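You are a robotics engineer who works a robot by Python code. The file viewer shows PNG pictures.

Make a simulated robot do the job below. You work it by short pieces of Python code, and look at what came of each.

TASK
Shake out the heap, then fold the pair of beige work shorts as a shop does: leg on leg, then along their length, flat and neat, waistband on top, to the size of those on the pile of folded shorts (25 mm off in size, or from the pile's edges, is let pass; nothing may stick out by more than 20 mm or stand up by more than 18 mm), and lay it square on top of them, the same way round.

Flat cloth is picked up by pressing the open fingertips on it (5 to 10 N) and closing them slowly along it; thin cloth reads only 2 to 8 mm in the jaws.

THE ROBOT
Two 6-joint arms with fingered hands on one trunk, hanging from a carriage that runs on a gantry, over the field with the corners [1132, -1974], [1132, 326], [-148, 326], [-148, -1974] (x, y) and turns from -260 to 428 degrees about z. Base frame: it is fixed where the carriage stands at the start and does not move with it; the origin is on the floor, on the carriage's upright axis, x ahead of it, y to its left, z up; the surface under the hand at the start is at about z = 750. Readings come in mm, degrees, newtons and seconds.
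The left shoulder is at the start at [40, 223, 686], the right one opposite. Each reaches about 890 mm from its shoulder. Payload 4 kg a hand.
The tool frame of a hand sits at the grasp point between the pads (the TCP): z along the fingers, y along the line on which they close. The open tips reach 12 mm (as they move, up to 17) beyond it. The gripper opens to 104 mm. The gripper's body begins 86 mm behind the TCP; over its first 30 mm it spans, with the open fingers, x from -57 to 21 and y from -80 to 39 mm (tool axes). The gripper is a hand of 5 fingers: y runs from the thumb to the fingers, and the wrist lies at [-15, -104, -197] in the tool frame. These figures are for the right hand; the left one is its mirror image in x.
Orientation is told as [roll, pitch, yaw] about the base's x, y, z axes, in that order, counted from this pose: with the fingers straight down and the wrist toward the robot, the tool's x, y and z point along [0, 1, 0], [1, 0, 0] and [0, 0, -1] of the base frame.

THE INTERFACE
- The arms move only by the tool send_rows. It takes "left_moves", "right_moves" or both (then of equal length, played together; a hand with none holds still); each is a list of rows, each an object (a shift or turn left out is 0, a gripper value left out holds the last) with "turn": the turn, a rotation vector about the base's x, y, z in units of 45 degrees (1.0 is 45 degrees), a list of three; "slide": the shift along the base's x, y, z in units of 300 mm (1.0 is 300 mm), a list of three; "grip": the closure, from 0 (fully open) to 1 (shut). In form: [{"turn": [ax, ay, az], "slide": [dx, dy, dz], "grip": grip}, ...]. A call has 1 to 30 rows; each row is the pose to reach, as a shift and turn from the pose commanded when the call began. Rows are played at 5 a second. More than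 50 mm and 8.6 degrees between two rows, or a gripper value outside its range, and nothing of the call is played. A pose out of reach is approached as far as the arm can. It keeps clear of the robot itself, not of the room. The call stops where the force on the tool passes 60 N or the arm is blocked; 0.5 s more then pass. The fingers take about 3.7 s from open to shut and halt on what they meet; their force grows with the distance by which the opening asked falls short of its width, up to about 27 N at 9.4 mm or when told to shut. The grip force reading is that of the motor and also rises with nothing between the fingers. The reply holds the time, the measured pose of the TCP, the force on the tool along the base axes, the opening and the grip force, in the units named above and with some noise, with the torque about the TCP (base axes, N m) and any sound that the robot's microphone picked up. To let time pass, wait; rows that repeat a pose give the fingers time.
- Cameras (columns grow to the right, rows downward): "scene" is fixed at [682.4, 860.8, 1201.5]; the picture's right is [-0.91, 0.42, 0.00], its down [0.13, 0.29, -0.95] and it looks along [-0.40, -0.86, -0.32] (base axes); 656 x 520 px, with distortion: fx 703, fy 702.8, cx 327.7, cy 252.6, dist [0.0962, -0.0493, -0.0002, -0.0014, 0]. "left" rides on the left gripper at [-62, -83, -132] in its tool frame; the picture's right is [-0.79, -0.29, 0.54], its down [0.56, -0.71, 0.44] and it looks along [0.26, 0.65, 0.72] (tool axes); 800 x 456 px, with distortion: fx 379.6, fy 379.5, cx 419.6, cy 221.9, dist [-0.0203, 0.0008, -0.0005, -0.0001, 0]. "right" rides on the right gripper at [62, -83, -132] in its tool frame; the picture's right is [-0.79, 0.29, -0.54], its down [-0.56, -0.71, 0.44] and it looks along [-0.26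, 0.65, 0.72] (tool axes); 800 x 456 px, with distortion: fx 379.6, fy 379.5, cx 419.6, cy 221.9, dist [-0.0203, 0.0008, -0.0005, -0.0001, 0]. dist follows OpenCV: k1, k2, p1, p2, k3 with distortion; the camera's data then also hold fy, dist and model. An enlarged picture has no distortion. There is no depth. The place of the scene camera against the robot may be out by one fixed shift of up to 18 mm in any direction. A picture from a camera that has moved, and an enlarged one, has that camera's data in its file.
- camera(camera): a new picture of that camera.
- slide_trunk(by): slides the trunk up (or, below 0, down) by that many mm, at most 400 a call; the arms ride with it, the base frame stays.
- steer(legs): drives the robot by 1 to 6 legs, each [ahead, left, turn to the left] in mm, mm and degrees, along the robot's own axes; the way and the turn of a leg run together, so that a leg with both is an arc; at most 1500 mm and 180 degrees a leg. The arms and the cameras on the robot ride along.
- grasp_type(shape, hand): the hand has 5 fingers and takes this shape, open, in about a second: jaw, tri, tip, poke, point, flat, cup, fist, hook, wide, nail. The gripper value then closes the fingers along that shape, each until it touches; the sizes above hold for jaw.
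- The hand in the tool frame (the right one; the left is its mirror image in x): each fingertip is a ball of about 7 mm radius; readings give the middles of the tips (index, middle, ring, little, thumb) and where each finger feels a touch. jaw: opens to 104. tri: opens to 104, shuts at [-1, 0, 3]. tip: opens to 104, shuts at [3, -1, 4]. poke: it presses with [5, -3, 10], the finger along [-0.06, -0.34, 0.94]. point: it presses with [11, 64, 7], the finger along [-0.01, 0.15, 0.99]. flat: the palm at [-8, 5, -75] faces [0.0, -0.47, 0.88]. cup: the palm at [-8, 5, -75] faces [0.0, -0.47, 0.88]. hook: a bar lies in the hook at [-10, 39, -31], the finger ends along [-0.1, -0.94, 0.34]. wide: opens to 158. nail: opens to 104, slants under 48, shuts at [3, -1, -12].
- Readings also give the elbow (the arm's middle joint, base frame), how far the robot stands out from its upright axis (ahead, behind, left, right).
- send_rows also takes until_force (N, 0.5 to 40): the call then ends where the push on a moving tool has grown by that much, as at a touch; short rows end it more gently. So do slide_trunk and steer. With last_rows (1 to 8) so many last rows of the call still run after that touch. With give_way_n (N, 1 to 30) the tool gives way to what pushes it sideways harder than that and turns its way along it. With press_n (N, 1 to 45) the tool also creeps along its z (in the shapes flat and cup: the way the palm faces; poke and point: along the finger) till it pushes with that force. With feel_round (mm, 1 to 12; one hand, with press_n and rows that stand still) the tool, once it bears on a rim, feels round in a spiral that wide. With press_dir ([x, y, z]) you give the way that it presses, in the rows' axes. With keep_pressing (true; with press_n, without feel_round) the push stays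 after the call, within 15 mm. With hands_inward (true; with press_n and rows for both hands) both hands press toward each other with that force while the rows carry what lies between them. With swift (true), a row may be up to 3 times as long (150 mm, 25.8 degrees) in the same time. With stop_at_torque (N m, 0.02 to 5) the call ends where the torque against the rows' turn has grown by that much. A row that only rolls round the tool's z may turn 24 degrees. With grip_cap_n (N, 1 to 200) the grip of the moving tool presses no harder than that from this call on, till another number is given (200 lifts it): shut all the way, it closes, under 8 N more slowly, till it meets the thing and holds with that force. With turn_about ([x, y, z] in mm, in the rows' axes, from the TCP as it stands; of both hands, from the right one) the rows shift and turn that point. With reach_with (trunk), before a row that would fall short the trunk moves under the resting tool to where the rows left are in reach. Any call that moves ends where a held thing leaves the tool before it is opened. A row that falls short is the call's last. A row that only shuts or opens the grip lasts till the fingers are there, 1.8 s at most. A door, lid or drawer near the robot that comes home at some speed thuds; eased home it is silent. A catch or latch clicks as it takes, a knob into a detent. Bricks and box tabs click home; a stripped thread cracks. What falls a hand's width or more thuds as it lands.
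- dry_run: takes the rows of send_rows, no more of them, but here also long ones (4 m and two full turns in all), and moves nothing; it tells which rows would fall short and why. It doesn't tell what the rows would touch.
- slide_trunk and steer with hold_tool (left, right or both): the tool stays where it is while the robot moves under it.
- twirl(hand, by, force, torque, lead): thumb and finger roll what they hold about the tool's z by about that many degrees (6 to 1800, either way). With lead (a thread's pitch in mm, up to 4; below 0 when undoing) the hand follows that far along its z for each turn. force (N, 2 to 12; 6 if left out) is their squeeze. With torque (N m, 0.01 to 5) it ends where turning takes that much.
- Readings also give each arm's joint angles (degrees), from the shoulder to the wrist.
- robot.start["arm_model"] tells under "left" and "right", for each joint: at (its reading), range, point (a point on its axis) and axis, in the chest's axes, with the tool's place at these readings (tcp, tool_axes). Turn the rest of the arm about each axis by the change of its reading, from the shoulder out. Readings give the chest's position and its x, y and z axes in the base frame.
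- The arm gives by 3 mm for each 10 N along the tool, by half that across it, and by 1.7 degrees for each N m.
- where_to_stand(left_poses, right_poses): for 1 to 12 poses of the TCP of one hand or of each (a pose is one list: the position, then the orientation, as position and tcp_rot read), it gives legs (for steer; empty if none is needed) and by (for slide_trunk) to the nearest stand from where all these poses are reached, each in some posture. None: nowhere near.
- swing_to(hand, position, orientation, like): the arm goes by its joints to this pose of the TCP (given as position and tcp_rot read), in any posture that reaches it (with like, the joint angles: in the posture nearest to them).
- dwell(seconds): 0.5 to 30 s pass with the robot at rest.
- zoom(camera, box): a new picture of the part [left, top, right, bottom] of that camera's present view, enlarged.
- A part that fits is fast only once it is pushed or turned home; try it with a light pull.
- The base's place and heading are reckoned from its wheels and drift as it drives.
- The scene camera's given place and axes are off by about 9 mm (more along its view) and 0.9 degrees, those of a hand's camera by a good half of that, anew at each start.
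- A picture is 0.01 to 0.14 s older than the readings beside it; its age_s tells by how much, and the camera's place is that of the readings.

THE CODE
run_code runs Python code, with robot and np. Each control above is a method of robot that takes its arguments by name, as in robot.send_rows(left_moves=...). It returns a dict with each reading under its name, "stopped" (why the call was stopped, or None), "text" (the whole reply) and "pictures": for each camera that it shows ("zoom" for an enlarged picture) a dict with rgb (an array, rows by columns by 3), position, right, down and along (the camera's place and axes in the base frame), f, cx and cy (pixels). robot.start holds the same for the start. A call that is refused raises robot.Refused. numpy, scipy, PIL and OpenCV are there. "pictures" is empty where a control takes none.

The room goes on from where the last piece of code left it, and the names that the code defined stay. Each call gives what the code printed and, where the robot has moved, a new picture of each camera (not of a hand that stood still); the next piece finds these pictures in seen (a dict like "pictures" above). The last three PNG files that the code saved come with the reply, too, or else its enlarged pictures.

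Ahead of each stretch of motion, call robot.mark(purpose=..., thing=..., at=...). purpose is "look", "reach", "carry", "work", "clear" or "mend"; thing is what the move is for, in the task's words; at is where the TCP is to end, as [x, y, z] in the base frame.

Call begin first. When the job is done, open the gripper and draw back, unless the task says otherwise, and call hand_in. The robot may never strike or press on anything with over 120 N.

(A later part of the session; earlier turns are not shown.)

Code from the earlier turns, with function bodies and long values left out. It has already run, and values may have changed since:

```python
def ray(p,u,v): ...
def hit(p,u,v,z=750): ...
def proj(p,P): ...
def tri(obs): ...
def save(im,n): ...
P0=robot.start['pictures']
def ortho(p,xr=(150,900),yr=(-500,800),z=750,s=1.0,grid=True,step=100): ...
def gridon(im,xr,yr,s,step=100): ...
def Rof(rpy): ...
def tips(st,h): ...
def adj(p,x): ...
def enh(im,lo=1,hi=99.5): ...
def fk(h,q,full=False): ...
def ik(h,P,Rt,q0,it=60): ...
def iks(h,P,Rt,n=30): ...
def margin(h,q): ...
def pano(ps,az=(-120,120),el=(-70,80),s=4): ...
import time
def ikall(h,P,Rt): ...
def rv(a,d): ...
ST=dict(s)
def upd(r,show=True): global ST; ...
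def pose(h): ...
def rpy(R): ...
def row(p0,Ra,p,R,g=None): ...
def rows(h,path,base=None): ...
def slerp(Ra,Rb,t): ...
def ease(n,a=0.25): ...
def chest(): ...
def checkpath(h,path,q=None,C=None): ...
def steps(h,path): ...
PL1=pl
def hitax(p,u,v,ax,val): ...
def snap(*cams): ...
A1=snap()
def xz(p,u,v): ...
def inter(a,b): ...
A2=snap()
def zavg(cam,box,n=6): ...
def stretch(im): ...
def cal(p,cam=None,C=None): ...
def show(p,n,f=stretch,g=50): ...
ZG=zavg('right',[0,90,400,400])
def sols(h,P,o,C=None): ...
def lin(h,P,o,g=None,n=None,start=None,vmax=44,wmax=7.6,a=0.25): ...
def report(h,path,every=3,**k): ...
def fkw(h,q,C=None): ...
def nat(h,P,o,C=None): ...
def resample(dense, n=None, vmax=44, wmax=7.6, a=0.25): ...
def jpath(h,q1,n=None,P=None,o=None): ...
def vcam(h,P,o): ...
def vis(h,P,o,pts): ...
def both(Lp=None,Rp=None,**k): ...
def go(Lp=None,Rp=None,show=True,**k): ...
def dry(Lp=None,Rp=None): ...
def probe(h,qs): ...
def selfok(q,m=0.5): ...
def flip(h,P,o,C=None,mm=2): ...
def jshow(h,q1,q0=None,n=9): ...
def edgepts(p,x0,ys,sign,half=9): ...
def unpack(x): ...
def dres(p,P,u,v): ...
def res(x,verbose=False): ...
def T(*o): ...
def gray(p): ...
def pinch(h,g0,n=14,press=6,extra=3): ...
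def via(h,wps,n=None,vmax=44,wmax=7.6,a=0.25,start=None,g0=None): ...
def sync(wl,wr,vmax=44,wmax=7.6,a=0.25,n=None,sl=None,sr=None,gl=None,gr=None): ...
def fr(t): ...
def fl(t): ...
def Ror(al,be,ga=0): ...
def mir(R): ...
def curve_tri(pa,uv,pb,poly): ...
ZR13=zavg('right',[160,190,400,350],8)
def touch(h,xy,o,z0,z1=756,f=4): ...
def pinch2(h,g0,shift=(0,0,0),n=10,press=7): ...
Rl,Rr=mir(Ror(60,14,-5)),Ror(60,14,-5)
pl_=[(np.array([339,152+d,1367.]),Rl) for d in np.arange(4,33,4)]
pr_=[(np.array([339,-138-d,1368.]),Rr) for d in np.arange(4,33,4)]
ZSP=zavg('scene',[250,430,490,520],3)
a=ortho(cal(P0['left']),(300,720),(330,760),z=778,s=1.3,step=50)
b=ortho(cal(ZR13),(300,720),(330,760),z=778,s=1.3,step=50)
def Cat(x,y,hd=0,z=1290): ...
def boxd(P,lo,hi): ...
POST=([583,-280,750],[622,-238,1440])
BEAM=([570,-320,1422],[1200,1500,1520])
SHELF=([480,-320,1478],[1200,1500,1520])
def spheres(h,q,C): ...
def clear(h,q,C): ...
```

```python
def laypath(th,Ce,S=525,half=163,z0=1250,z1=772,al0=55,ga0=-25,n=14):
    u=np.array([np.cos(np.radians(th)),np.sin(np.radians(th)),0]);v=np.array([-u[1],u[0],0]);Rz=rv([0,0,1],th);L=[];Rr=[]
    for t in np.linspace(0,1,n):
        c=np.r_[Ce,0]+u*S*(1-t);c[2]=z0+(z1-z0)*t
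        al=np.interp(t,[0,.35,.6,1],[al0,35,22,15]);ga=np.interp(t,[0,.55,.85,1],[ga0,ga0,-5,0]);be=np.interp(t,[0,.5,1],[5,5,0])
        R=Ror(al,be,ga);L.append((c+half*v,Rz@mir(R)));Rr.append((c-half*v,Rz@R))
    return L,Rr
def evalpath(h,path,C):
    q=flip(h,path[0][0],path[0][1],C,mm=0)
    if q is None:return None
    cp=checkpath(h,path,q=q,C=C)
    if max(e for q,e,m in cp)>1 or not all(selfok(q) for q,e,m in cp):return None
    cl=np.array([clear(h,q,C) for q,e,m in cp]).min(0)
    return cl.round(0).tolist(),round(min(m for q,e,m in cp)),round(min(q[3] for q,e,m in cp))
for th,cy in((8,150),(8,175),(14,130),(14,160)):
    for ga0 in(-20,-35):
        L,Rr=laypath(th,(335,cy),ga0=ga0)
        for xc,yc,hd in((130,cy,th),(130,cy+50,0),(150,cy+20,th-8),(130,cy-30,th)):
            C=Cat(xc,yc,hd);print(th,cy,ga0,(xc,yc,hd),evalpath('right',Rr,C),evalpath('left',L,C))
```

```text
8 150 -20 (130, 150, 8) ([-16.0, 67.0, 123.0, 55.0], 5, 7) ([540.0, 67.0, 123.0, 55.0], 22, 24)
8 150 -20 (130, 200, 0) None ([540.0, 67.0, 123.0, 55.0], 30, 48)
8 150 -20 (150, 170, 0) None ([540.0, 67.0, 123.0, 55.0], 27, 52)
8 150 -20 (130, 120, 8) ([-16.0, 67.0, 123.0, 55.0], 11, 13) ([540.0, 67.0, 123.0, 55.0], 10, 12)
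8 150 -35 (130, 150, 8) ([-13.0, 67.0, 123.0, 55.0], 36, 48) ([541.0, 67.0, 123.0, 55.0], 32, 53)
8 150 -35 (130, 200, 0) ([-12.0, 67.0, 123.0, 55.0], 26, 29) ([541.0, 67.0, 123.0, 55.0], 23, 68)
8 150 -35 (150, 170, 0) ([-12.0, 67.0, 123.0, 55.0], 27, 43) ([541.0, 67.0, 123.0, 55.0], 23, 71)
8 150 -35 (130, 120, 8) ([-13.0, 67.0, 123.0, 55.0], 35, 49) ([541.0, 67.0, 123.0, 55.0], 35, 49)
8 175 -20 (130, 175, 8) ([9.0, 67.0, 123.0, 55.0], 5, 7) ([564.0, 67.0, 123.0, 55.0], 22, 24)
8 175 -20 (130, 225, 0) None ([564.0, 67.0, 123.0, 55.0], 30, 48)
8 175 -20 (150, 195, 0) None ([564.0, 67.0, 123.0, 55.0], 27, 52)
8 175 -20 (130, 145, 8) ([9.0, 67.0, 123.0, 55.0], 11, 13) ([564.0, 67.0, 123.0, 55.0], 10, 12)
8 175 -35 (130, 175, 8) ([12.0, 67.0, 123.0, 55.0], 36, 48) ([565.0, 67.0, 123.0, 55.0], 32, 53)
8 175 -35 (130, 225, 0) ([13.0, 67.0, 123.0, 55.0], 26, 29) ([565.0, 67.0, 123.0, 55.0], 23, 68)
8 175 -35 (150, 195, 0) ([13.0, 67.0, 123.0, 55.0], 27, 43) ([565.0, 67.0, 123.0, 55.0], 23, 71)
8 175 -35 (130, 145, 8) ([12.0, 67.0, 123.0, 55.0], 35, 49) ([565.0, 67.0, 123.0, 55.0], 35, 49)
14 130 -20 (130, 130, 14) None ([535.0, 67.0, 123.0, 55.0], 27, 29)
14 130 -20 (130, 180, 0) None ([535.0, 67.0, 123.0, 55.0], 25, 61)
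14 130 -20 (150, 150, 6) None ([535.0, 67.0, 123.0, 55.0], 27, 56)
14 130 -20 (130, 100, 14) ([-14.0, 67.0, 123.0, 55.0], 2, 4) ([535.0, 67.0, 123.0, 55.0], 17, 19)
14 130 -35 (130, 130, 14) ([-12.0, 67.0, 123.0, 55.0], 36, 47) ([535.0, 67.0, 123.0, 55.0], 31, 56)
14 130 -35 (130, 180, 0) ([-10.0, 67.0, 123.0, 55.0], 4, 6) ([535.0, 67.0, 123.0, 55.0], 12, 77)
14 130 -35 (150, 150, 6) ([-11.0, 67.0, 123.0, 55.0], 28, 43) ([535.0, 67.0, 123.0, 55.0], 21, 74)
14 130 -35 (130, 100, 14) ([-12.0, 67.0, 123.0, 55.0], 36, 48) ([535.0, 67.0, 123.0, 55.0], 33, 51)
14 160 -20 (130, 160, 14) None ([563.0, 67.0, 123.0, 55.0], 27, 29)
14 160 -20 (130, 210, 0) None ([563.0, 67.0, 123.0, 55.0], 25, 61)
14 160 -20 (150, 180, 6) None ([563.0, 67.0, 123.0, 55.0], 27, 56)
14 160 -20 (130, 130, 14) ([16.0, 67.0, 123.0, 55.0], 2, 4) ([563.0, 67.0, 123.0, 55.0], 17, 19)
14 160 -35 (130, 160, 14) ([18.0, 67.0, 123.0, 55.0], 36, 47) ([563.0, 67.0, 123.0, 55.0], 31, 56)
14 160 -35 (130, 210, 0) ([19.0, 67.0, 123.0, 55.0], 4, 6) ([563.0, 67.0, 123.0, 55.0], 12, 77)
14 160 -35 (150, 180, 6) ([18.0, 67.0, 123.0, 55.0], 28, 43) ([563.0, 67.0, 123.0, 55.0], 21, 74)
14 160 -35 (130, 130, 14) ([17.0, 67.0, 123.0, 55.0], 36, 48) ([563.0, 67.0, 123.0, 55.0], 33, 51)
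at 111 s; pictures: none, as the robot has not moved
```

```python
def laypath(th,Ce,S=525,half=163,z0=1250,z1=772,al0=55,ga0=-55,alm=25,gal=-30,n=16):
    u=np.array([np.cos(np.radians(th)),np.sin(np.radians(th)),0]);v=np.array([-u[1],u[0],0]);Rz=rv([0,0,1],th);L=[];Rr=[]
    for t in np.linspace(0,1,n):
        c=np.r_[Ce,0]+u*S*(1-t);c[2]=z0+(z1-z0)*t
        al=np.interp(t,[0,.3,.6,1],[al0,alm+10,alm,15]);ga=np.interp(t,[0,.5,.9,1],[ga0,ga0,-3,0]);be=np.interp(t,[0,.5,1],[0,0,0])
        gl=np.interp(t,[0,.5,.9,1],[gal,gal*.6,-3,0])
        L.append((c+half*v,Rz@mir(Ror(al,be,gl))));Rr.append((c-half*v,Rz@Ror(al,be,ga)))
    return L,Rr
for th,cy in((8,125),(10,135),(12,125)):
    for ga0,alm in((-50,25),(-60,25),(-60,40),(-70,35)):
        L,Rr=laypath(th,(335,cy),ga0=ga0,alm=alm)
        for xc,yc,hd in((100,cy,th),(100,cy+50,0),(80,cy+100,-8)):
            C=Cat(xc,yc,hd);print(th,cy,ga0,alm,(xc,yc,hd),evalpath('right',Rr,C),evalpath('left',L,C))
```

```text
8 125 -50 25 (100, 125, 8) ([-18.0, 65.0, 121.0, 55.0], 24, 58) ([517.0, 65.0, 121.0, 55.0], 30, 32)
8 125 -50 25 (100, 175, 0) ([-15.0, 65.0, 121.0, 55.0], 26, 44) ([517.0, 65.0, 121.0, 55.0], 34, 53)
8 125 -50 25 (80, 225, -8) None ([517.0, 65.0, 121.0, 55.0], 31, 60)
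8 125 -60 25 (100, 125, 8) ([1.0, 65.0, 121.0, 55.0], 8, 68) ([517.0, 65.0, 121.0, 55.0], 30, 32)
8 125 -60 25 (100, 175, 0) ([3.0, 65.0, 121.0, 55.0], 22, 57) ([517.0, 65.0, 121.0, 55.0], 34, 53)
8 125 -60 25 (80, 225, -8) ([8.0, 65.0, 121.0, 55.0], 14, 29) ([517.0, 65.0, 121.0, 55.0], 31, 60)
8 125 -60 40 (100, 125, 8) ([-2.0, 65.0, 121.0, 55.0], 28, 68) ([527.0, 65.0, 121.0, 55.0], 30, 32)
8 125 -60 40 (100, 175, 0) ([7.0, 65.0, 121.0, 55.0], 26, 57) ([527.0, 65.0, 121.0, 55.0], 37, 53)
8 125 -60 40 (80, 225, -8) ([16.0, 65.0, 121.0, 55.0], 14, 29) ([527.0, 65.0, 121.0, 55.0], 35, 60)
8 125 -70 35 (100, 125, 8) None ([524.0, 65.0, 121.0, 55.0], 30, 32)
8 125 -70 35 (100, 175, 0) ([25.0, 65.0, 121.0, 55.0], 16, 67) ([524.0, 65.0, 121.0, 55.0], 36, 53)
8 125 -70 35 (80, 225, -8) ([34.0, 65.0, 121.0, 55.0], 14, 45) ([524.0, 65.0, 121.0, 55.0], 34, 60)
10 135 -50 25 (100, 135, 10) ([1.0, 65.0, 121.0, 55.0], 25, 58) ([532.0, 65.0, 121.0, 55.0], 31, 34)
10 135 -50 25 (100, 185, 0) ([3.0, 65.0, 121.0, 55.0], 24, 40) ([532.0, 65.0, 121.0, 55.0], 33, 57)
10 135 -50 25 (80, 235, -8) None ([532.0, 65.0, 121.0, 55.0], 30, 64)
10 135 -60 25 (100, 135, 10) ([17.0, 65.0, 121.0, 55.0], 8, 68) ([532.0, 65.0, 121.0, 55.0], 31, 34)
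10 135 -60 25 (100, 185, 0) ([21.0, 65.0, 121.0, 55.0], 24, 54) ([532.0, 65.0, 121.0, 55.0], 33, 57)
10 135 -60 25 (80, 235, -8) ([27.0, 65.0, 121.0, 55.0], 12, 25) ([532.0, 65.0, 121.0, 55.0], 30, 64)
10 135 -60 40 (100, 135, 10) ([16.0, 65.0, 121.0, 55.0], 29, 68) ([540.0, 65.0, 121.0, 55.0], 32, 34)
10 135 -60 40 (100, 185, 0) ([24.0, 65.0, 121.0, 55.0], 23, 54) ([540.0, 65.0, 121.0, 55.0], 35, 57)
10 135 -60 40 (80, 235, -8) ([33.0, 65.0, 121.0, 55.0], 12, 25) ([540.0, 65.0, 121.0, 55.0], 33, 64)
10 135 -70 35 (100, 135, 10) None ([538.0, 65.0, 121.0, 55.0], 32, 34)
10 135 -70 35 (100, 185, 0) ([42.0, 65.0, 121.0, 55.0], 20, 65) ([538.0, 65.0, 121.0, 55.0], 35, 57)
10 135 -70 35 (80, 235, -8) ([52.0, 65.0, 121.0, 55.0], 12, 42) ([538.0, 65.0, 121.0, 55.0], 32, 64)
12 125 -50 25 (100, 125, 12) ([-3.0, 65.0, 121.0, 55.0], 26, 57) ([527.0, 65.0, 121.0, 55.0], 30, 35)
12 125 -50 25 (100, 175, 0) ([1.0, 65.0, 121.0, 55.0], 21, 37) ([527.0, 65.0, 121.0, 55.0], 31, 61)
12 125 -50 25 (80, 225, -8) None ([527.0, 65.0, 121.0, 55.0], 28, 68)
12 125 -60 25 (100, 125, 12) ([14.0, 65.0, 121.0, 55.0], 8, 68) ([527.0, 65.0, 121.0, 55.0], 30, 35)
12 125 -60 25 (100, 175, 0) ([18.0, 65.0, 121.0, 55.0], 21, 52) ([527.0, 65.0, 121.0, 55.0], 31, 61)
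12 125 -60 25 (80, 225, -8) ([24.0, 65.0, 121.0, 55.0], 10, 20) ([527.0, 65.0, 121.0, 55.0], 28, 68)
12 125 -60 40 (100, 125, 12) ([13.0, 65.0, 121.0, 55.0], 30, 68) ([534.0, 65.0, 121.0, 55.0], 32, 35)
12 125 -60 40 (100, 175, 0) ([23.0, 65.0, 121.0, 55.0], 21, 52) ([534.0, 65.0, 121.0, 55.0], 33, 61)
12 125 -60 40 (80, 225, -8) ([31.0, 65.0, 121.0, 55.0], 10, 20) ([534.0, 65.0, 121.0, 55.0], 31, 68)
12 125 -70 35 (100, 125, 12) None ([532.0, 65.0, 121.0, 55.0], 32, 35)
12 125 -70 35 (100, 175, 0) ([40.0, 65.0, 121.0, 55.0], 21, 63) ([532.0, 65.0, 121.0, 55.0], 33, 61)
12 125 -70 35 (80, 225, -8) ([49.0, 65.0, 121.0, 55.0], 10, 40) ([532.0, 65.0, 121.0, 55.0], 31, 68)
at 111 s; pictures: none, as the robot has not moved
```

```python
seq=[(-10,25),(-15,30),(30,-70),(35,-75),(-20,25),(-25,30),(30,-70),(35,-75),(-20,25),(-25,30),(20,-60),(20,-65),(5,-55),(0,-50)]
pl_=[(np.array([339+dx,168,1367.+dz]),Rl) for dx,dz in seq];pr_=[(np.array([339+dx,-154,1367.+dz]),Rr) for dx,dz in seq] if False else None
Rl,Rr=mir(Ror(60,14,-5)),Ror(60,14,-5)
pl_=[(np.array([339+dx,168,1367.+dz]),Rl) for dx,dz in seq];pr_=[(np.array([339+dx,-154,1367.+dz]),Rr) for dx,dz in seq]
for h,p in(('left',pl_),('right',pr_)):
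    cp=report(h,p);print(np.array([clear(h,q,chest()) for q,e,m in cp]).min(0))
if dry(pl_,pr_):
    robot.mark(purpose='work',thing='beige work shorts',at=[339,168,1317])
    go(pl_,pr_,swift=True)
    time.sleep(1.5)
    A20=snap()
```

```text
left 14 rows; max err 0.0, min margin 13 end q [ 44.  25.   0.  89. -65.  81. 147.]
[446.9 138.5  84.8 266.1]
right 14 rows; max err 0.0, min margin 13 end q [ 43.  26.   0.  90. -64.  80. 147.]
[133.4 141.9  84.8 266.1]
every row is in reach
t 114.8 stopped: None
  left [339.3, 168.0, 1316.6] [-26.7, -56.9, -62.3] F [0.0, 0.1, -0.9] open 4.8 gf 26.7 q [ 44.  25.   0.  89. -65.  81. 147.]
  right [338.5, -153.9, 1316.9] [26.5, -57.2, 62.3] F [0.4, 0.4, -1.6] open 0.8 gf 27.1 q [ 43.  26.   0.  90. -64.  80. 147.]
  base [-144.0, 5.6, 0.2] chest [-142.2, 7.4, 1290.0]
  > left joints allow a turn about the tool's z of: [50.0, -20.0]
  > right joints allow a turn about the tool's z of: [20.0, -50.0]
at 117 s; pictures: scene, right, left
```

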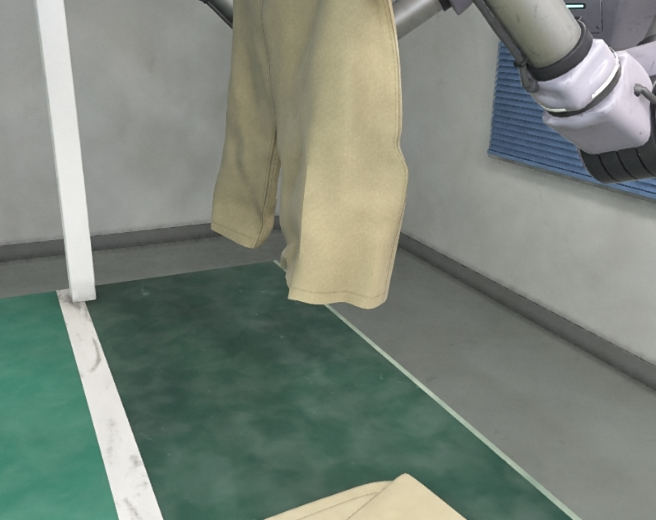

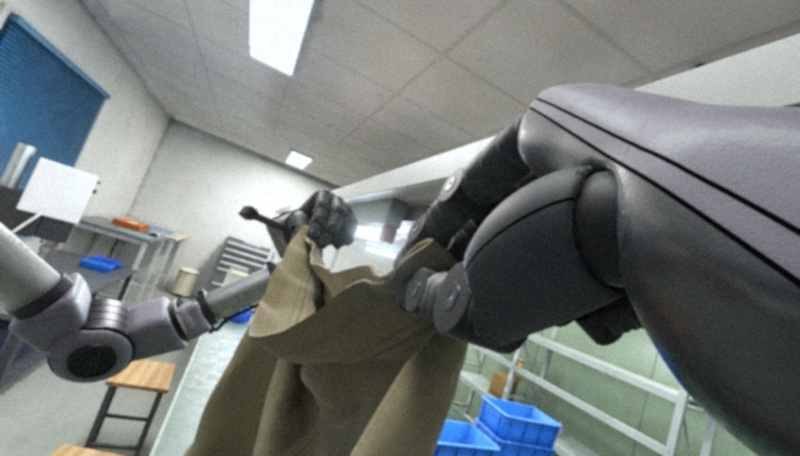

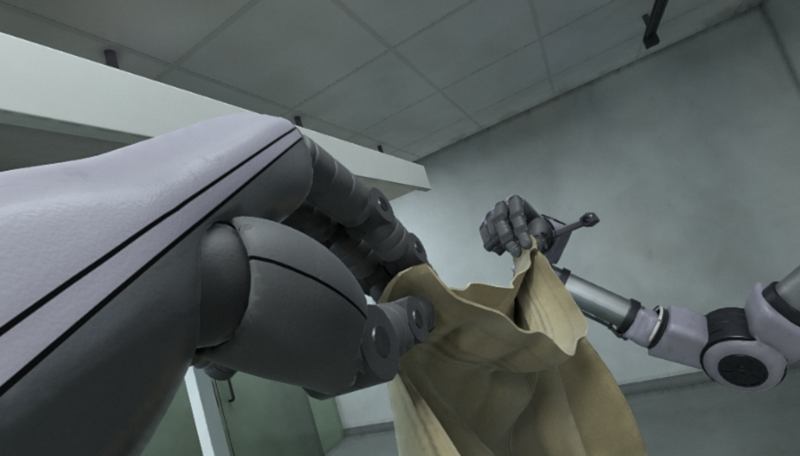

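```python
th=10;Rz=rv([0,0,1],th);u=Rz[:,0];v=Rz[:,1]
c0=np.array([375,25,1290.])
RlS,RrS=Rz@mir(Ror(55,0,-35)),Rz@Ror(55,0,-66)
pl_,pr_=sync([(c0+160*v,RlS)],[(c0-160*v,RrS)])
for h,p in(('left',pl_),('right',pr_)):
    cp=report(h,p);q=cp[-1][0];print(np.array([clear(h,q,Cat(-142+242*t,7+178*t)) for t in np.linspace(0,1,9)]).min(0))
print([int(np.linalg.norm(a[0]-b[0])) for a,b in zip(pl_,pr_)])
if dry(pl_,pr_):
    robot.mark(purpose='carry',thing='beige work shorts',at=[617,203,1290])
    go(pl_,pr_);time.sleep(2)
    A21=snap();ZS21=zavg('scene',[150,0,480,340],3);show(ZS21,'z0.png')
```

```text
left 9 rows; max err 0.0, min margin 8 end q [ 27.  47.   0. 119. -93.  44. 164.]
[481.1  25.2  81.2 276.7]
right 9 rows; max err 24.0, min margin 0 end q [  35.   30.    0.  120. -123.   56.  172.]
[ 56.7  25.   81.  243.3]
[321, 320, 320, 319, 319, 319, 319, 319, 320]
right hand would fall short: row 9 (row 9: joint 6 at its end (1 is at the shoulder); short by 3.0 mm and 4.0 degrees; another posture of the arm reaches the last pose; with reach_with the robot looks for a place from which the rows are in reach)
at 121 s; pictures: scene
```

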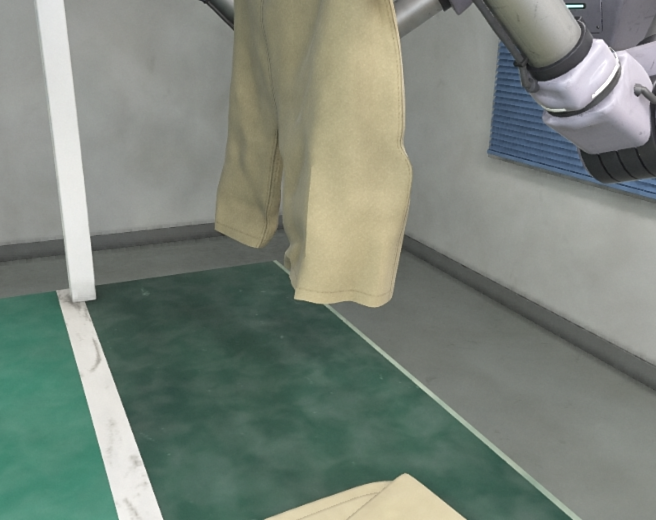

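```python
c0=np.array([385,25,1278.])
RlS,RrS=Rz@mir(Ror(57,0,-28)),Rz@Ror(57,0,-48)
pl_,pr_=sync([(c0+160.5*v,RlS)],[(c0-160.5*v,RrS)])
for h,p in(('left',pl_),('right',pr_)):
    cp=report(h,p);q=cp[-1][0];print(np.array([clear(h,q,Cat(-142+242*t,7+178*t)) for t in np.linspace(0,1,9)]).min(0))
if dry(pl_,pr_):
    robot.mark(purpose='carry',thing='beige work shorts',at=[627,203,1278])
    go(pl_,pr_);time.sleep(2)
    A21=snap();ZS21=zavg('scene',[150,0,480,340],3);show(ZS21,'z0.png')
```

```text
left 6 rows; max err 0.0, min margin 24 end q [ 27.  41.   0. 112. -82.  48. 148.]
[478.   38.7  94.7 252.4]
right 6 rows; max err 0.0, min margin 26 end q [ 35.  26.   0. 104. -93.  57. 146.]
[ -5.1  38.7  94.7 237. ]
every row is in reach
t 124.4 stopped: None
  left [357.2, 182.3, 1277.9] [0.1, -57.3, -52.1] F [0.7, -3.8, -1.2] open 4.6 gf 27.1 q [ 26.  40.   0. 112. -82.  48. 147.]
  right [413.9, -132.6, 1278.1] [0.0, -57.1, 52.1] F [-0.4, 3.4, -1.3] open 0.6 gf 27.0 q [ 35.  26.   0. 103. -93.  57. 146.]
  base [-143.9, 5.6, 0.2] chest [-142.1, 7.3, 1290.0]
  > left joints allow a turn about the tool's z of: [90.0, -10.0]
  > right joints allow a turn about the tool's z of: [10.0, -90.0]
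at 127 s; pictures: scene, right, left, z0.png
```

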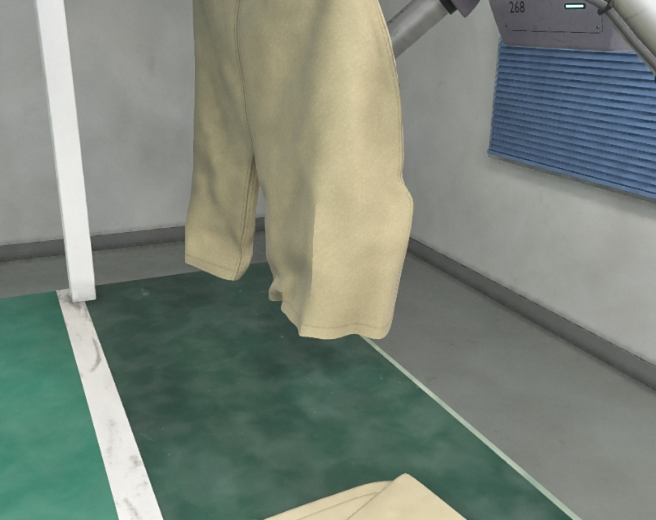

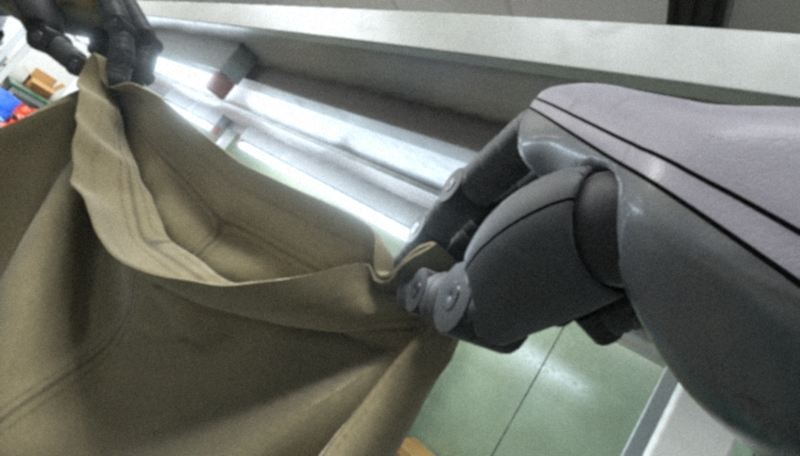

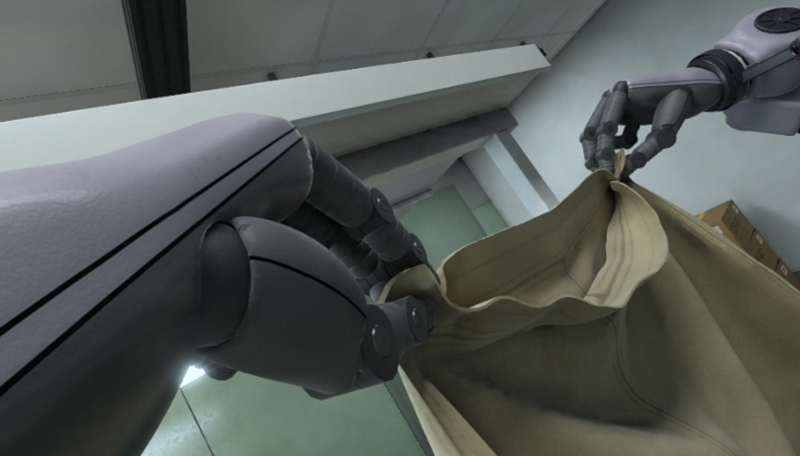

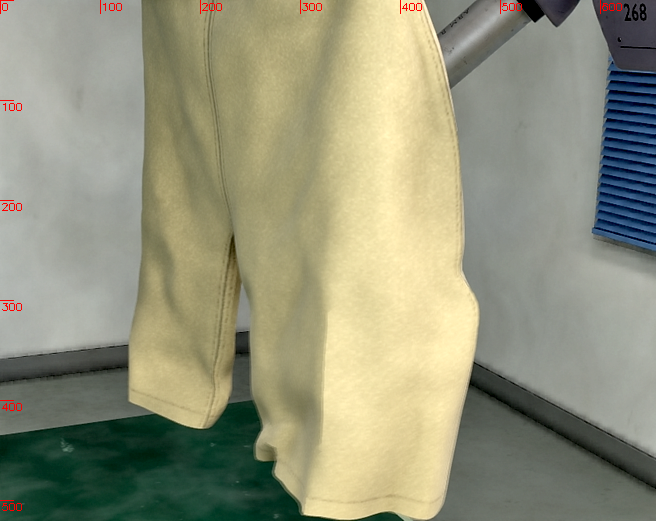

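```python
q=np.array(ST['right_joint angles'])
for yc in(185,200,215):
    print(yc,[round(clear('right',q,Cat(x,yc))[0]) for x in(-142,-50,0,50,100)])
print([round(clear('right',q,Cat(-142+242*max(0,t),7+188*min(1,t+.5)))[0]) for t in np.linspace(-.5,1,10)])
def laywp(th,Ce,S=525,z0=1250,z1=770,ga0=-66,alm=35):
    Rz=rv([0,0,1],th);u=Rz[:,0];v=Rz[:,1];L=[];Rr=[]
    for t in(0,.15,.3,.5,.7,.85,1):
        c=np.r_[Ce,0]+u*S*(1-t);c[2]=np.interp(t,[0,.15,.5,.85,1],[z0,z0-55,z0-225,z1+70,z1])
        al=np.interp(t,[0,.3,.6,1],[55,alm+10,alm,20]);ga=np.interp(t,[0,.5,.9,1],[ga0,ga0,-5,0]);gl=np.interp(t,[0,.5,.9,1],[-32,-25,-5,0])
        half=np.interp(t,[0,.5,.9,1],[154,154,162,164])
        L.append((c+half*v,Rz@mir(Ror(al,0,gl))));Rr.append((c-half*v,Rz@Ror(al,0,ga)))
    return L,Rr
L,Rr=laywp(10,(335,132))
C=Cat(100,195);pl_,pr_=sync(L[1:],Rr[1:],sl=L[0],sr=Rr[0],vmax=28)
print(len(pl_),evalpath('right',[Rr[0]]+pr_,C),evalpath('left',[L[0]]+pl_,C));print(L[0][0],Rr[0][0],L[-1][0],Rr[-1][0])
```

```text
185 [195, 108, 63, 24, 1]
200 [200, 114, 72, 36, 16]
215 [205, 122, 81, 48, 31]
[149, 160, 176, 187, 147, 112, 86, 53, 26, 11]
32 ([37.0, 65.0, 121.0, 54.0], 23, 61) ([537.0, 65.0, 121.0, 52.0], 33, 61)
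[ 825.3  374.8 1250. ] [ 878.8   71.5 1250. ] [306.5 293.5 770. ] [363.5 -29.5 770. ]
at 127 s; pictures: none, as the robot has not moved
```

```python
for xc,yc in((55,205),(70,210)):
    C=Cat(xc,yc);d=np.array([xc+142.1,yc-7.3,0])
    sl=(pose('left')[0]+d,pose('left')[1]);sr=(pose('right')[0]+d,pose('right')[1])
    up=np.array([0,0,22.])
    o1,o2=sync([(L[0][0]+up,L[0][1])],[(Rr[0][0]+up,Rr[0][1])],sl=sl,sr=sr,vmax=25)
    print(xc,yc,'out',evalpath('right',[sr]+o2,C),evalpath('left',[sl]+o1,C),'lay',evalpath('right',[Rr[0]]+pr_,C),evalpath('left',[L[0]]+pl_,C))
```

```text
55 205 out ([32.0, 39.0, 95.0, 236.0], 26, 43) ([618.0, 40.0, 95.0, 246.0], 25, 44) lay ([41.0, 65.0, 121.0, 54.0], 21, 42) ([537.0, 65.0, 121.0, 51.0], 35, 44)
70 210 out ([34.0, 39.0, 95.0, 236.0], 26, 49) ([622.0, 39.0, 95.0, 245.0], 25, 51) lay ([40.0, 65.0, 121.0, 54.0], 22, 49) ([537.0, 65.0, 121.0, 51.0], 34, 51)
at 127 s; pictures: none, as the robot has not moved
```

```python
robot.mark(purpose='carry',thing='beige work shorts',at=[825,375,1272])
r=upd(robot.steer(legs=[[0,125,0],[207,76,0]]))
time.sleep(1);A22=snap()
o1,o2=sync([(L[0][0]+up,L[0][1])],[(Rr[0][0]+up,Rr[0][1])],vmax=25)
for h,p in(('left',o1),('right',o2)):
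    cp=report(h,p);print(np.array([clear(h,q,chest()) for q,e,m in cp]).min(0))
print([int(np.linalg.norm(a[0]-b[0])) for a,b in zip(o1,o2)])
```

```text
t 130.2 stopped: None
  left [567.6, 387.4, 1278.0] [0.1, -57.4, -52.0] F [0.7, -3.5, -1.4] open 4.6 gf 27.3 q [ 26.  40.   0. 112. -82.  48. 147.]
  right [625.4, 72.8, 1278.1] [-0.1, -57.1, 52.3] F [-0.4, 3.4, -1.2] open 0.6 gf 26.9 q [ 35.  26.   0. 103. -93.  57. 146.]
  base [67.2, 209.1, 0.6] chest [68.9, 210.7, 1290.0]
left 13 rows; max err 0.0, min margin 25 end q [ 61.  13.   0.  50. -95.  59. 114.]
[623.   39.4  95.1 244.2]
right 13 rows; max err 0.0, min margin 26 end q [  62.    8.    0.   49. -108.   43.  121.]
[ 35.7  38.8  94.8 237.6]
[319, 318, 317, 316, 315, 314, 313, 312, 311, 310, 309, 308, 308]
at 132 s; pictures: scene, right, left
```

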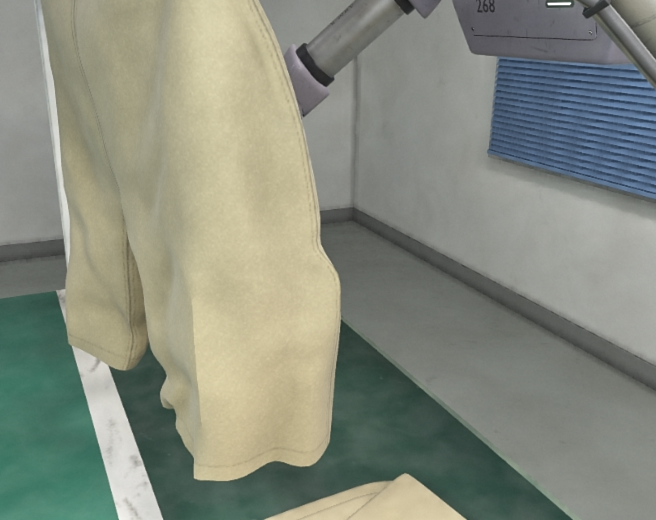

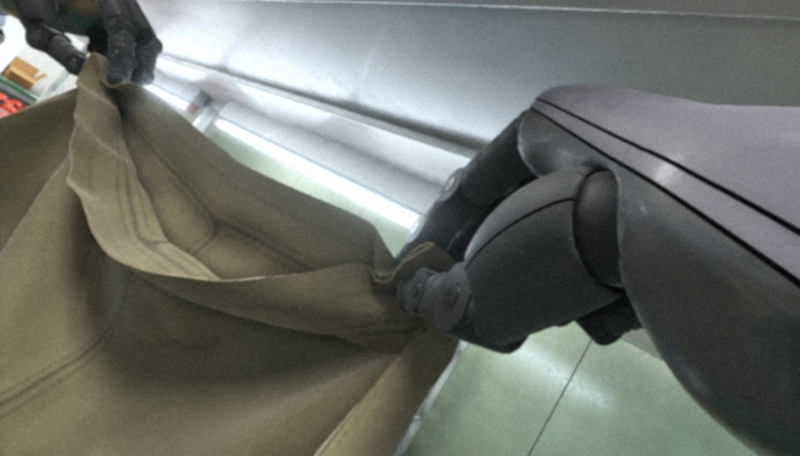

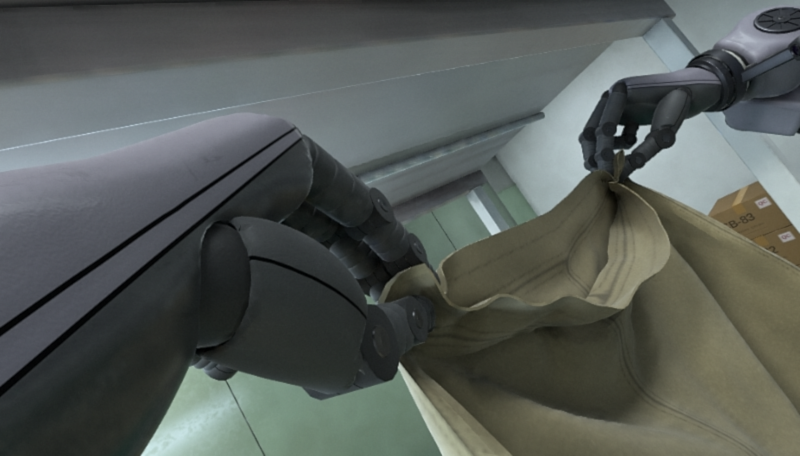

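```python
print('rail',inter(xz(PL1,520,170),xz(A1['left'],500,203)),T((PL1,626,124),(A1['left'],631,148),(A22['left'],543,116)))
print('far beam',T((PL1,590,187),(A1['left'],596,193)))
d=np.array([211.0,204.5,0]);pA=cal(A21['scene']);pB=cal(A22['scene']);pB=dict(pB,position=pB['position']-d)
for n,a,b in(('R out',(186,263),(69,343)),('R in',(237,279),(130,369)),('L mid',(302,336),(196,479)),('L out',(384,336),(318,463)),('L in',(272,300),(165,406)),('hip',(404,185),(323,253)),('crotch',(255,155),(125,225))):
    X,e=tri([(pA,*a),(pB,*b)]);r_=X-c0;print(n,X.round(0),'u,v',round(r_@u),round(r_@v),e)
Z=zavg('right',[100,60,440,260],4);show(Z,'z0.png')
```

```text
Traceback (most recent call last):
  File "code76", line 1, in <module>
    print('rail',inter(xz(PL1,520,170),xz(A1['left'],500,203)),T((PL1,626,124),(A1['left'],631,148),(A22['left'],543,116)))
                                                               ~^^^^^^^^^^^^^^^^^^^^^^^^^^^^^^^^^^^^^^^^^^^^^^^^^^^^^^^^^^
  File "code36", line 2, in T
    X,e=tri([(cal(p),u,v) for p,u,v in o]);return X.round(0).tolist(),[float(x) for x in e]
              ~~~^^^
  File "code18", line 3, in cal
    cam=cam or p['cam'];x=(C or CAL)[cam]
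               ~^^^^^^^
KeyError: 'cam'
at 132 s; pictures: none, as the robot has not moved
```

```python
PL1['cam']='left'
print('rail',inter(xz(PL1,520,170),xz(A1['left'],500,203)),T((PL1,626,124),(A1['left'],631,148),(A22['left'],543,116)))
print('far beam',T((PL1,590,187),(A1['left'],596,193)))
d=np.array([211.0,204.5,0]);pA=cal(A21['scene']);pB=cal(A22['scene']);pB=dict(pB,position=pB['position']-d)
for n,a,b in(('R out',(186,263),(69,343)),('R in',(237,279),(130,369)),('L mid',(302,336),(196,479)),('L out',(384,336),(318,463)),('L in',(272,300),(165,406)),('hip',(404,185),(323,253)),('crotch',(255,155),(125,225))):
    X,e=tri([(pA,*a),(pB,*b)]);r_=X-c0;print(n,X.round(0),'u,v',round(r_@u),round(r_@v),e)
Z=zavg('right',[100,60,440,260],4);show(Z,'z0.png')
```

```text
rail [ 931.8 1482.6] ([858.0, -288.0, 1451.0], [1.7, 3.8, 2.4])
far beam ([1691.0, -760.0, 1619.0], [2.3, 2.3])
R out [ 437. -227.  790.] u,v 8 -257 [np.float64(7.3), np.float64(7.3)]
R in [ 380. -131.  786.] u,v -32 -152 [np.float64(7.7), np.float64(7.7)]
L mid [366. 111. 789.] u,v -4 88 [np.float64(10.8), np.float64(10.8)]
L out [242. 110. 766.] u,v -126 108 [np.float64(9.9), np.float64(9.9)]
L in [362. -21. 790.] u,v -31 -41 [np.float64(7.1), np.float64(7.1)]
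hip [225. 102. 981.] u,v -144 103 [np.float64(0.9), np.float64(0.9)]
crotch [ 390.   -1. 1007.] u,v 0 -26 [np.float64(8.9), np.float64(8.9)]
at 136 s; pictures: z0.png
```

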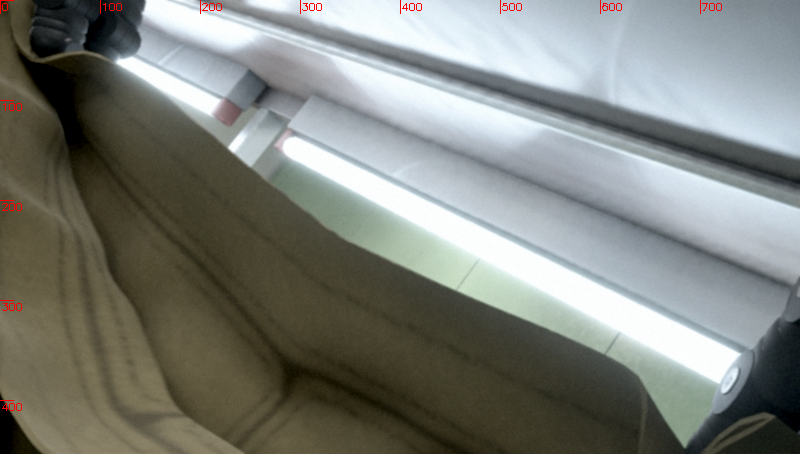

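```python
for n,a in(('R out',(69,343)),('R in',(130,369)),('L mid',(196,479)),('L out',(318,463)),('L in',(165,406))):
    X=hit(cal(A22['scene']),*a,z=792);r_=X-(c0+d);print(n,X.round(0),'u,v',round(r_@u),round(r_@v))
c1=c0+d+np.array([45,-5,0.])
for be in(0,10,20):
  for gl in(-50,-60,-70):
    print(be,gl,flip('left',c1+153*v,Rz@mir(Ror(60,be,gl)),mm=0),flip('right',c1-153*v,Rz@Ror(60,be,gl),mm=0))
```

```text
R out [646.  -2. 792.] u,v 9 -237
R in [590. 100. 792.] u,v -29 -127
L mid [573. 334. 792.] u,v -5 107
L out [463. 359. 792.] u,v -108 150
L in [571. 199. 792.] u,v -30 -26
0 -50 None [ 37.6  21.5   0.   96.1 -94.3  54.4 139.4]
0 -60 [  28.6   30.7    0.   129.5 -143.9   52.9 -168.5] [  34.8   22.3    0.   104.4 -108.8   48.9  152.4]
0 -70 [  28.6   21.4    0.   135.7 -160.5   63.5 -166.9] [  33.3   21.8    0.   112.6 -127.5   48.3  167.6]
10 -50 [  27.7   34.8    0.   121.6 -125.4   44.1 -170.7] [ 37.3  21.7   0.   95.9 -95.   53.6 149.5]
10 -60 [  28.1   31.3    0.   129.7 -145.2   52.7 -157.3] [  34.5   22.7    0.   104.3 -109.7   48.1  162.8]
10 -70 [  28.1   22.     0.   135.9 -161.7   63.4 -155.9] None
20 -50 [  27.3   35.3    0.   121.7 -126.8   43.8 -159.5] [ 37.   21.9   0.   95.7 -95.8  52.9 159.7]
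20 -60 [  27.6   31.8    0.   129.8 -146.6   52.8 -146.2] None
20 -70 [  27.6   22.4    0.   136.1 -162.9   63.6 -145. ] [  32.5   22.7    0.   112.7 -130.    47.4 -170.4]
at 136 s; pictures: none, as the robot has not moved
```

```python
cS=np.r_[335,132,0]+u*525;cS[2]=1268
RlS,RrS=Rz@mir(Ror(55,0,-60)),Rz@Ror(55,0,-66)
cm=(c0+d)*0.5+cS*0.5
o1,o2=sync([(cm+156*v,Rz@mir(Ror(56,0,-42))),(cS+151*v,RlS)],[(cm-156*v,Rz@Ror(56,0,-57)),(cS-151*v,RrS)],vmax=25)
for h,p in(('left',o1),('right',o2)):
    cp=report(h,p);print(np.array([clear(h,q,chest()) for q,e,m in cp]).min(0))
if dry(o1,o2):
    robot.mark(purpose='carry',thing='beige work shorts',at=[float(x) for x in cS+151*v])
    go(o1,o2);time.sleep(2);A23=snap()
```

```text
left 13 rows; max err 0.0, min margin 18 end q [  50.   10.    0.   79. -137.   43.  154.]
[586.   39.6  95.2 242.2]
right 13 rows; max err 0.0, min margin 26 end q [  62.    8.    0.   50. -108.   43.  120.]
[ 35.9  38.9  94.9 237.5]
every row is in reach
t 142.4 stopped: None
  left [826.3, 371.2, 1267.1] [-0.4, -55.1, -19.9] F [-0.1, -1.5, -1.3] open 4.2 gf 27.1 q [  50.   10.    0.   79. -136.   42.  153.]
  right [878.5, 74.7, 1267.7] [0.3, -54.9, 33.9] F [0.3, 0.8, -1.1] open 0.8 gf 27.0 q [  62.    8.    0.   50. -108.   43.  120.]
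  base [67.6, 209.3, 0.6] chest [69.3, 210.8, 1290.0]
  > left joints allow a turn about the tool's z of: [160.0, -10.0]
  > right joints allow a turn about the tool's z of: [20.0, -40.0]
at 145 s; pictures: scene, right, left
```

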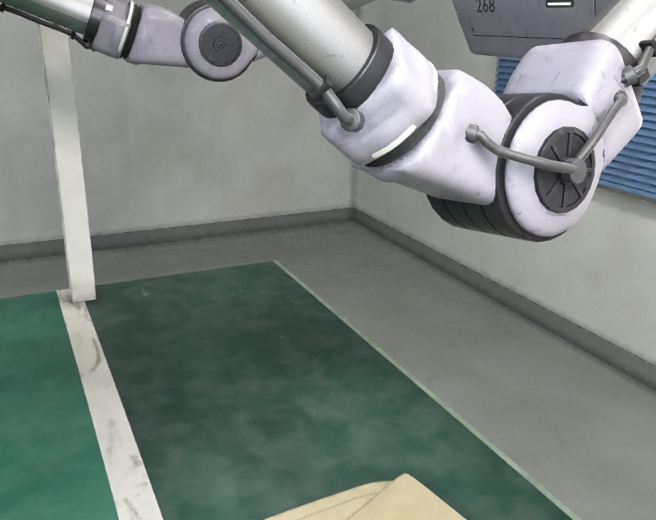

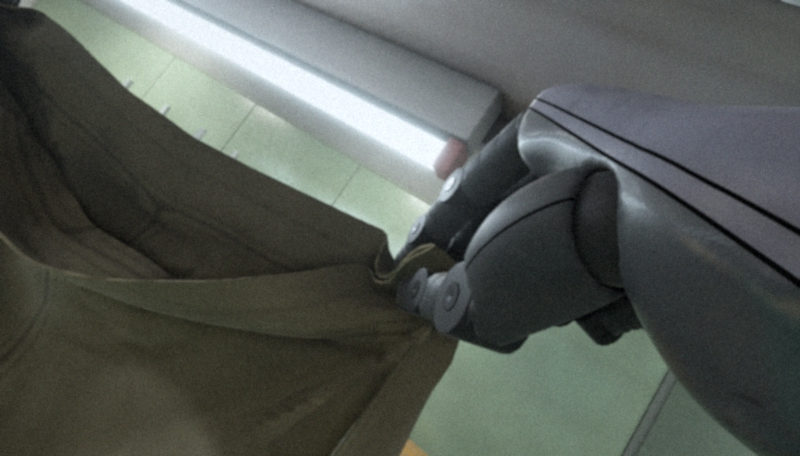

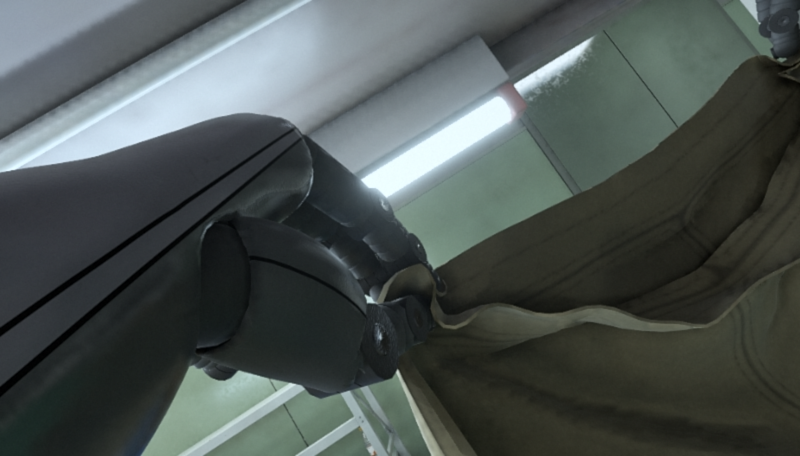

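```python
Ce=np.array([335,132,0.])
def wp(uu,z,half,al,gl,gr,be=0):
    c=Ce+u*uu+[0,0,z];return (c+half*v,Rz@mir(Ror(al,be,gl))),(c-half*v,Rz@Ror(al,be,gr))
W=[wp(522,1246,151,55,-60,-66),wp(450,1195,151,52,-56,-66),wp(300,1060,153,40,-42,-66),wp(230,990,154,35,-33,-60),wp(150,905,157,30,-22,-34),wp(55,812,162,24,-7,-8),wp(0,776,164,20,0,0)]
pl_,pr_=sync([w[0] for w in W],[w[1] for w in W],n=30,a=0.15)
print(steps('left',pl_),steps('right',pr_))
for h,p in(('left',pl_),('right',pr_)):
    cp=report(h,p);print(np.array([clear(h,q,chest()) for q,e,m in cp]).min(0))
ok=dry(pl_,pr_) and min(clear('right',q,chest())[0] for q,e,m in cp)>25
if ok:
    robot.mark(purpose='carry',thing='beige work shorts',at=[float(x) for x in W[-1][0][0]])
    go(pl_,pr_);A24=snap()
```

```text
(np.float64(29.37230908734193), np.float64(3.397725854197726)) (np.float64(29.372229449484493), np.float64(5.072829580339926))
left 30 rows; max err 0.0, min margin 17 end q [ -26.   11.    0.  103. -111.   73.   85.]
[536.9  55.7 111.7  57.4]
right 30 rows; max err 0.0, min margin 22 end q [ -8.  30.   0.  79. -95.  93.  68.]
[ 41.6  55.2 111.2  60. ]
every row is in reach
t 153.2 stopped: None
  left [306.2, 293.5, 776.4] [0.4, -20.1, -79.8] F [1.4, -4.4, 0.4] open 4.4 gf 27.1 q [ -26.   11.    0.  103. -111.   72.   85.]
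  right [362.9, -27.9, 776.1] [-0.2, -20.5, 100.0] F [0.0, 4.8, -0.2] open 0.8 gf 27.0 q [ -8.  30.   0.  79. -94.  93.  68.]
  base [67.6, 209.4, 0.6] chest [69.7, 210.9, 1290.0]
  > left joints allow a turn about the tool's z of: [60.0, -80.0]
  > right joints allow a turn about the tool's z of: [90.0, -30.0]
at 153 s; pictures: scene, right, left
```

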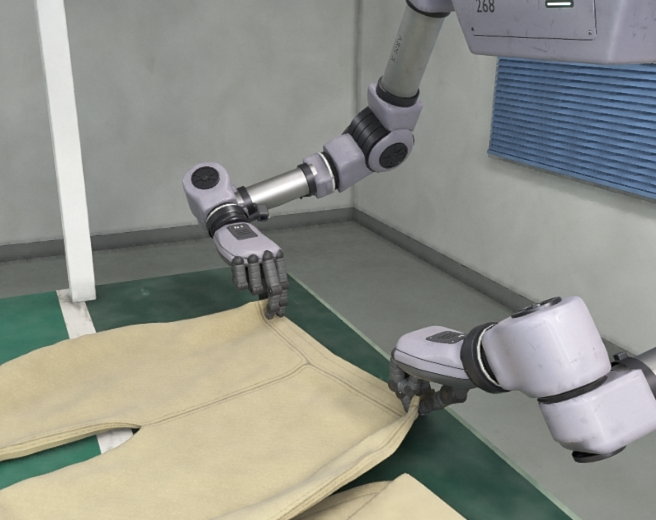

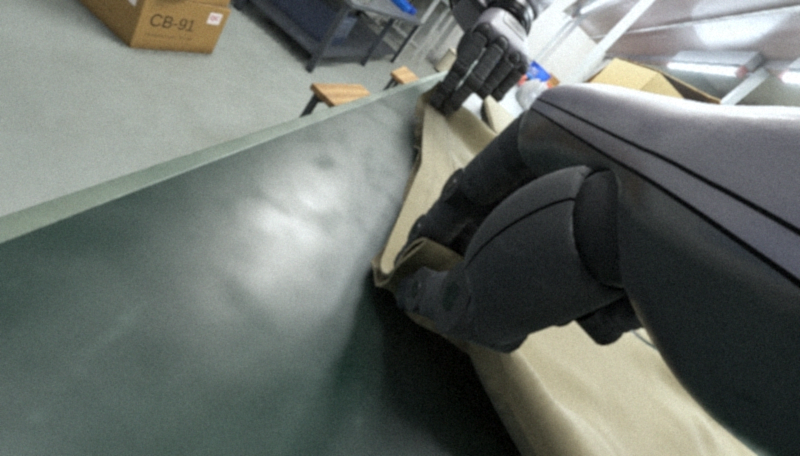

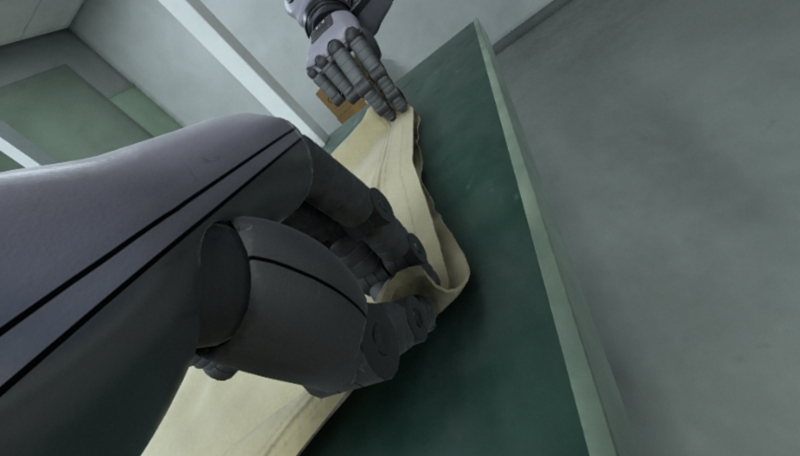

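```python
save(ortho(cal(A24['scene']),(250,750),(-250,520),z=755,s=1.3,step=50),'o.png')
W=[wp(0,770,162.5,6,0,0)]
p1,p2=sync([W[0][0]],[W[0][1]],n=3)
p1=[w+(1.0,) for w in p1]+[W[0][0]+(0.58,)];p2=[w+(1.0,) for w in p2]+[W[0][1]+(0.58,)]
Wu=wp(0,815,168,6,0,0)
q1,q2=sync([Wu[0]+(0.5,)],[Wu[1]+(0.5,)],sl=W[0][0],sr=W[0][1],n=4,gl=.58,gr=.58)
if dry(p1+q1,p2+q2):
    robot.mark(purpose='clear',thing='beige work shorts',at=[float(x) for x in Wu[0][0]])
    go(p1+q1,p2+q2);A25=snap()
corners=np.array([[850,-90,755],[810,200,755],[800,240,755],[750,500,755],[600,180,755],[600,-100,755]])
for P,o in(([420,330,1000],[0,0,-30]),([480,400,1000],[0,0,-25]),([450,450,1000],[0,0,-30])):print('L',P,o,flip('left',P,o),vis('left',P,o,corners))
for P,o in(([450,-20,1000],[0,0,25]),([450,-30,1020],[0,0,35]),([480,-20,1000],[0,0,45])):print('R',P,o,flip('right',P,o),vis('right',P,o,corners))
```

```text
every row is in reach
t 156.0 stopped: None
  left [305.7, 298.1, 815.8] [-0.2, -5.8, -80.3] F [-0.4, 0.2, 0.7] open 51.5 gf 0.1 q [ -24.    9.    0.  118. -130.   84.  103.]
  right [365.1, -34.9, 815.0] [0.0, -5.7, 100.0] F [0.1, 0.1, -0.2] open 51.7 gf 0.0 q [ -10.   34.    0.   97. -104.   91.   83.]
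  base [67.6, 209.3, 0.6] chest [69.4, 210.9, 1290.0]
  > left joints allow a turn about the tool's z of: [40.0, -60.0]
  > right joints allow a turn about the tool's z of: [70.0, -30.0]
L [420, 330, 1000] [0, 0, -30] None [(465, 24, 'ok'), (390, 162, 'ok'), (380, 184, 'X'), (302, 340, 'X'), (497, 186, 'ok'), (603, 14, 'ok')]
L [480, 400, 1000] [0, 0, -25] None [(543, -24, 'X'), (456, 120, 'ok'), (444, 143, 'ok'), (357, 302, 'X'), (587, 147, 'ok'), (719, -38, 'X')]
L [450, 450, 1000] [0, 0, -30] None [(512, -27, 'X'), (441, 105, 'ok'), (432, 126, 'ok'), (359, 279, 'X'), (565, 112, 'ok'), (667, -54, 'X')]
R [450, -20, 1000] [0, 0, 25] [   3.2   49.8    0.   132.5 -126.8   82.1 -169.9] [(511, 244, 'X'), (389, 107, 'ok'), (370, 89, 'ok'), (247, -38, 'X'), (285, 155, 'ok'), (424, 346, 'X')]
R [450, -30, 1020] [0, 0, 35] None [(519, 282, 'X'), (416, 137, 'ok'), (401, 118, 'ok'), (308, -2, 'X'), (311, 168, 'ok'), (415, 367, 'X')]
R [480, -20, 1000] [0, 0, 45] [   9.4   43.2    0.   119.8 -116.    85.   161.4] [(539, 333, 'X'), (446, 166, 'X'), (432, 145, 'ok'), (356, 20, 'ok'), (331, 182, 'ok'), (409, 413, 'X')]
at 156 s; pictures: scene, right, left, o.png
```

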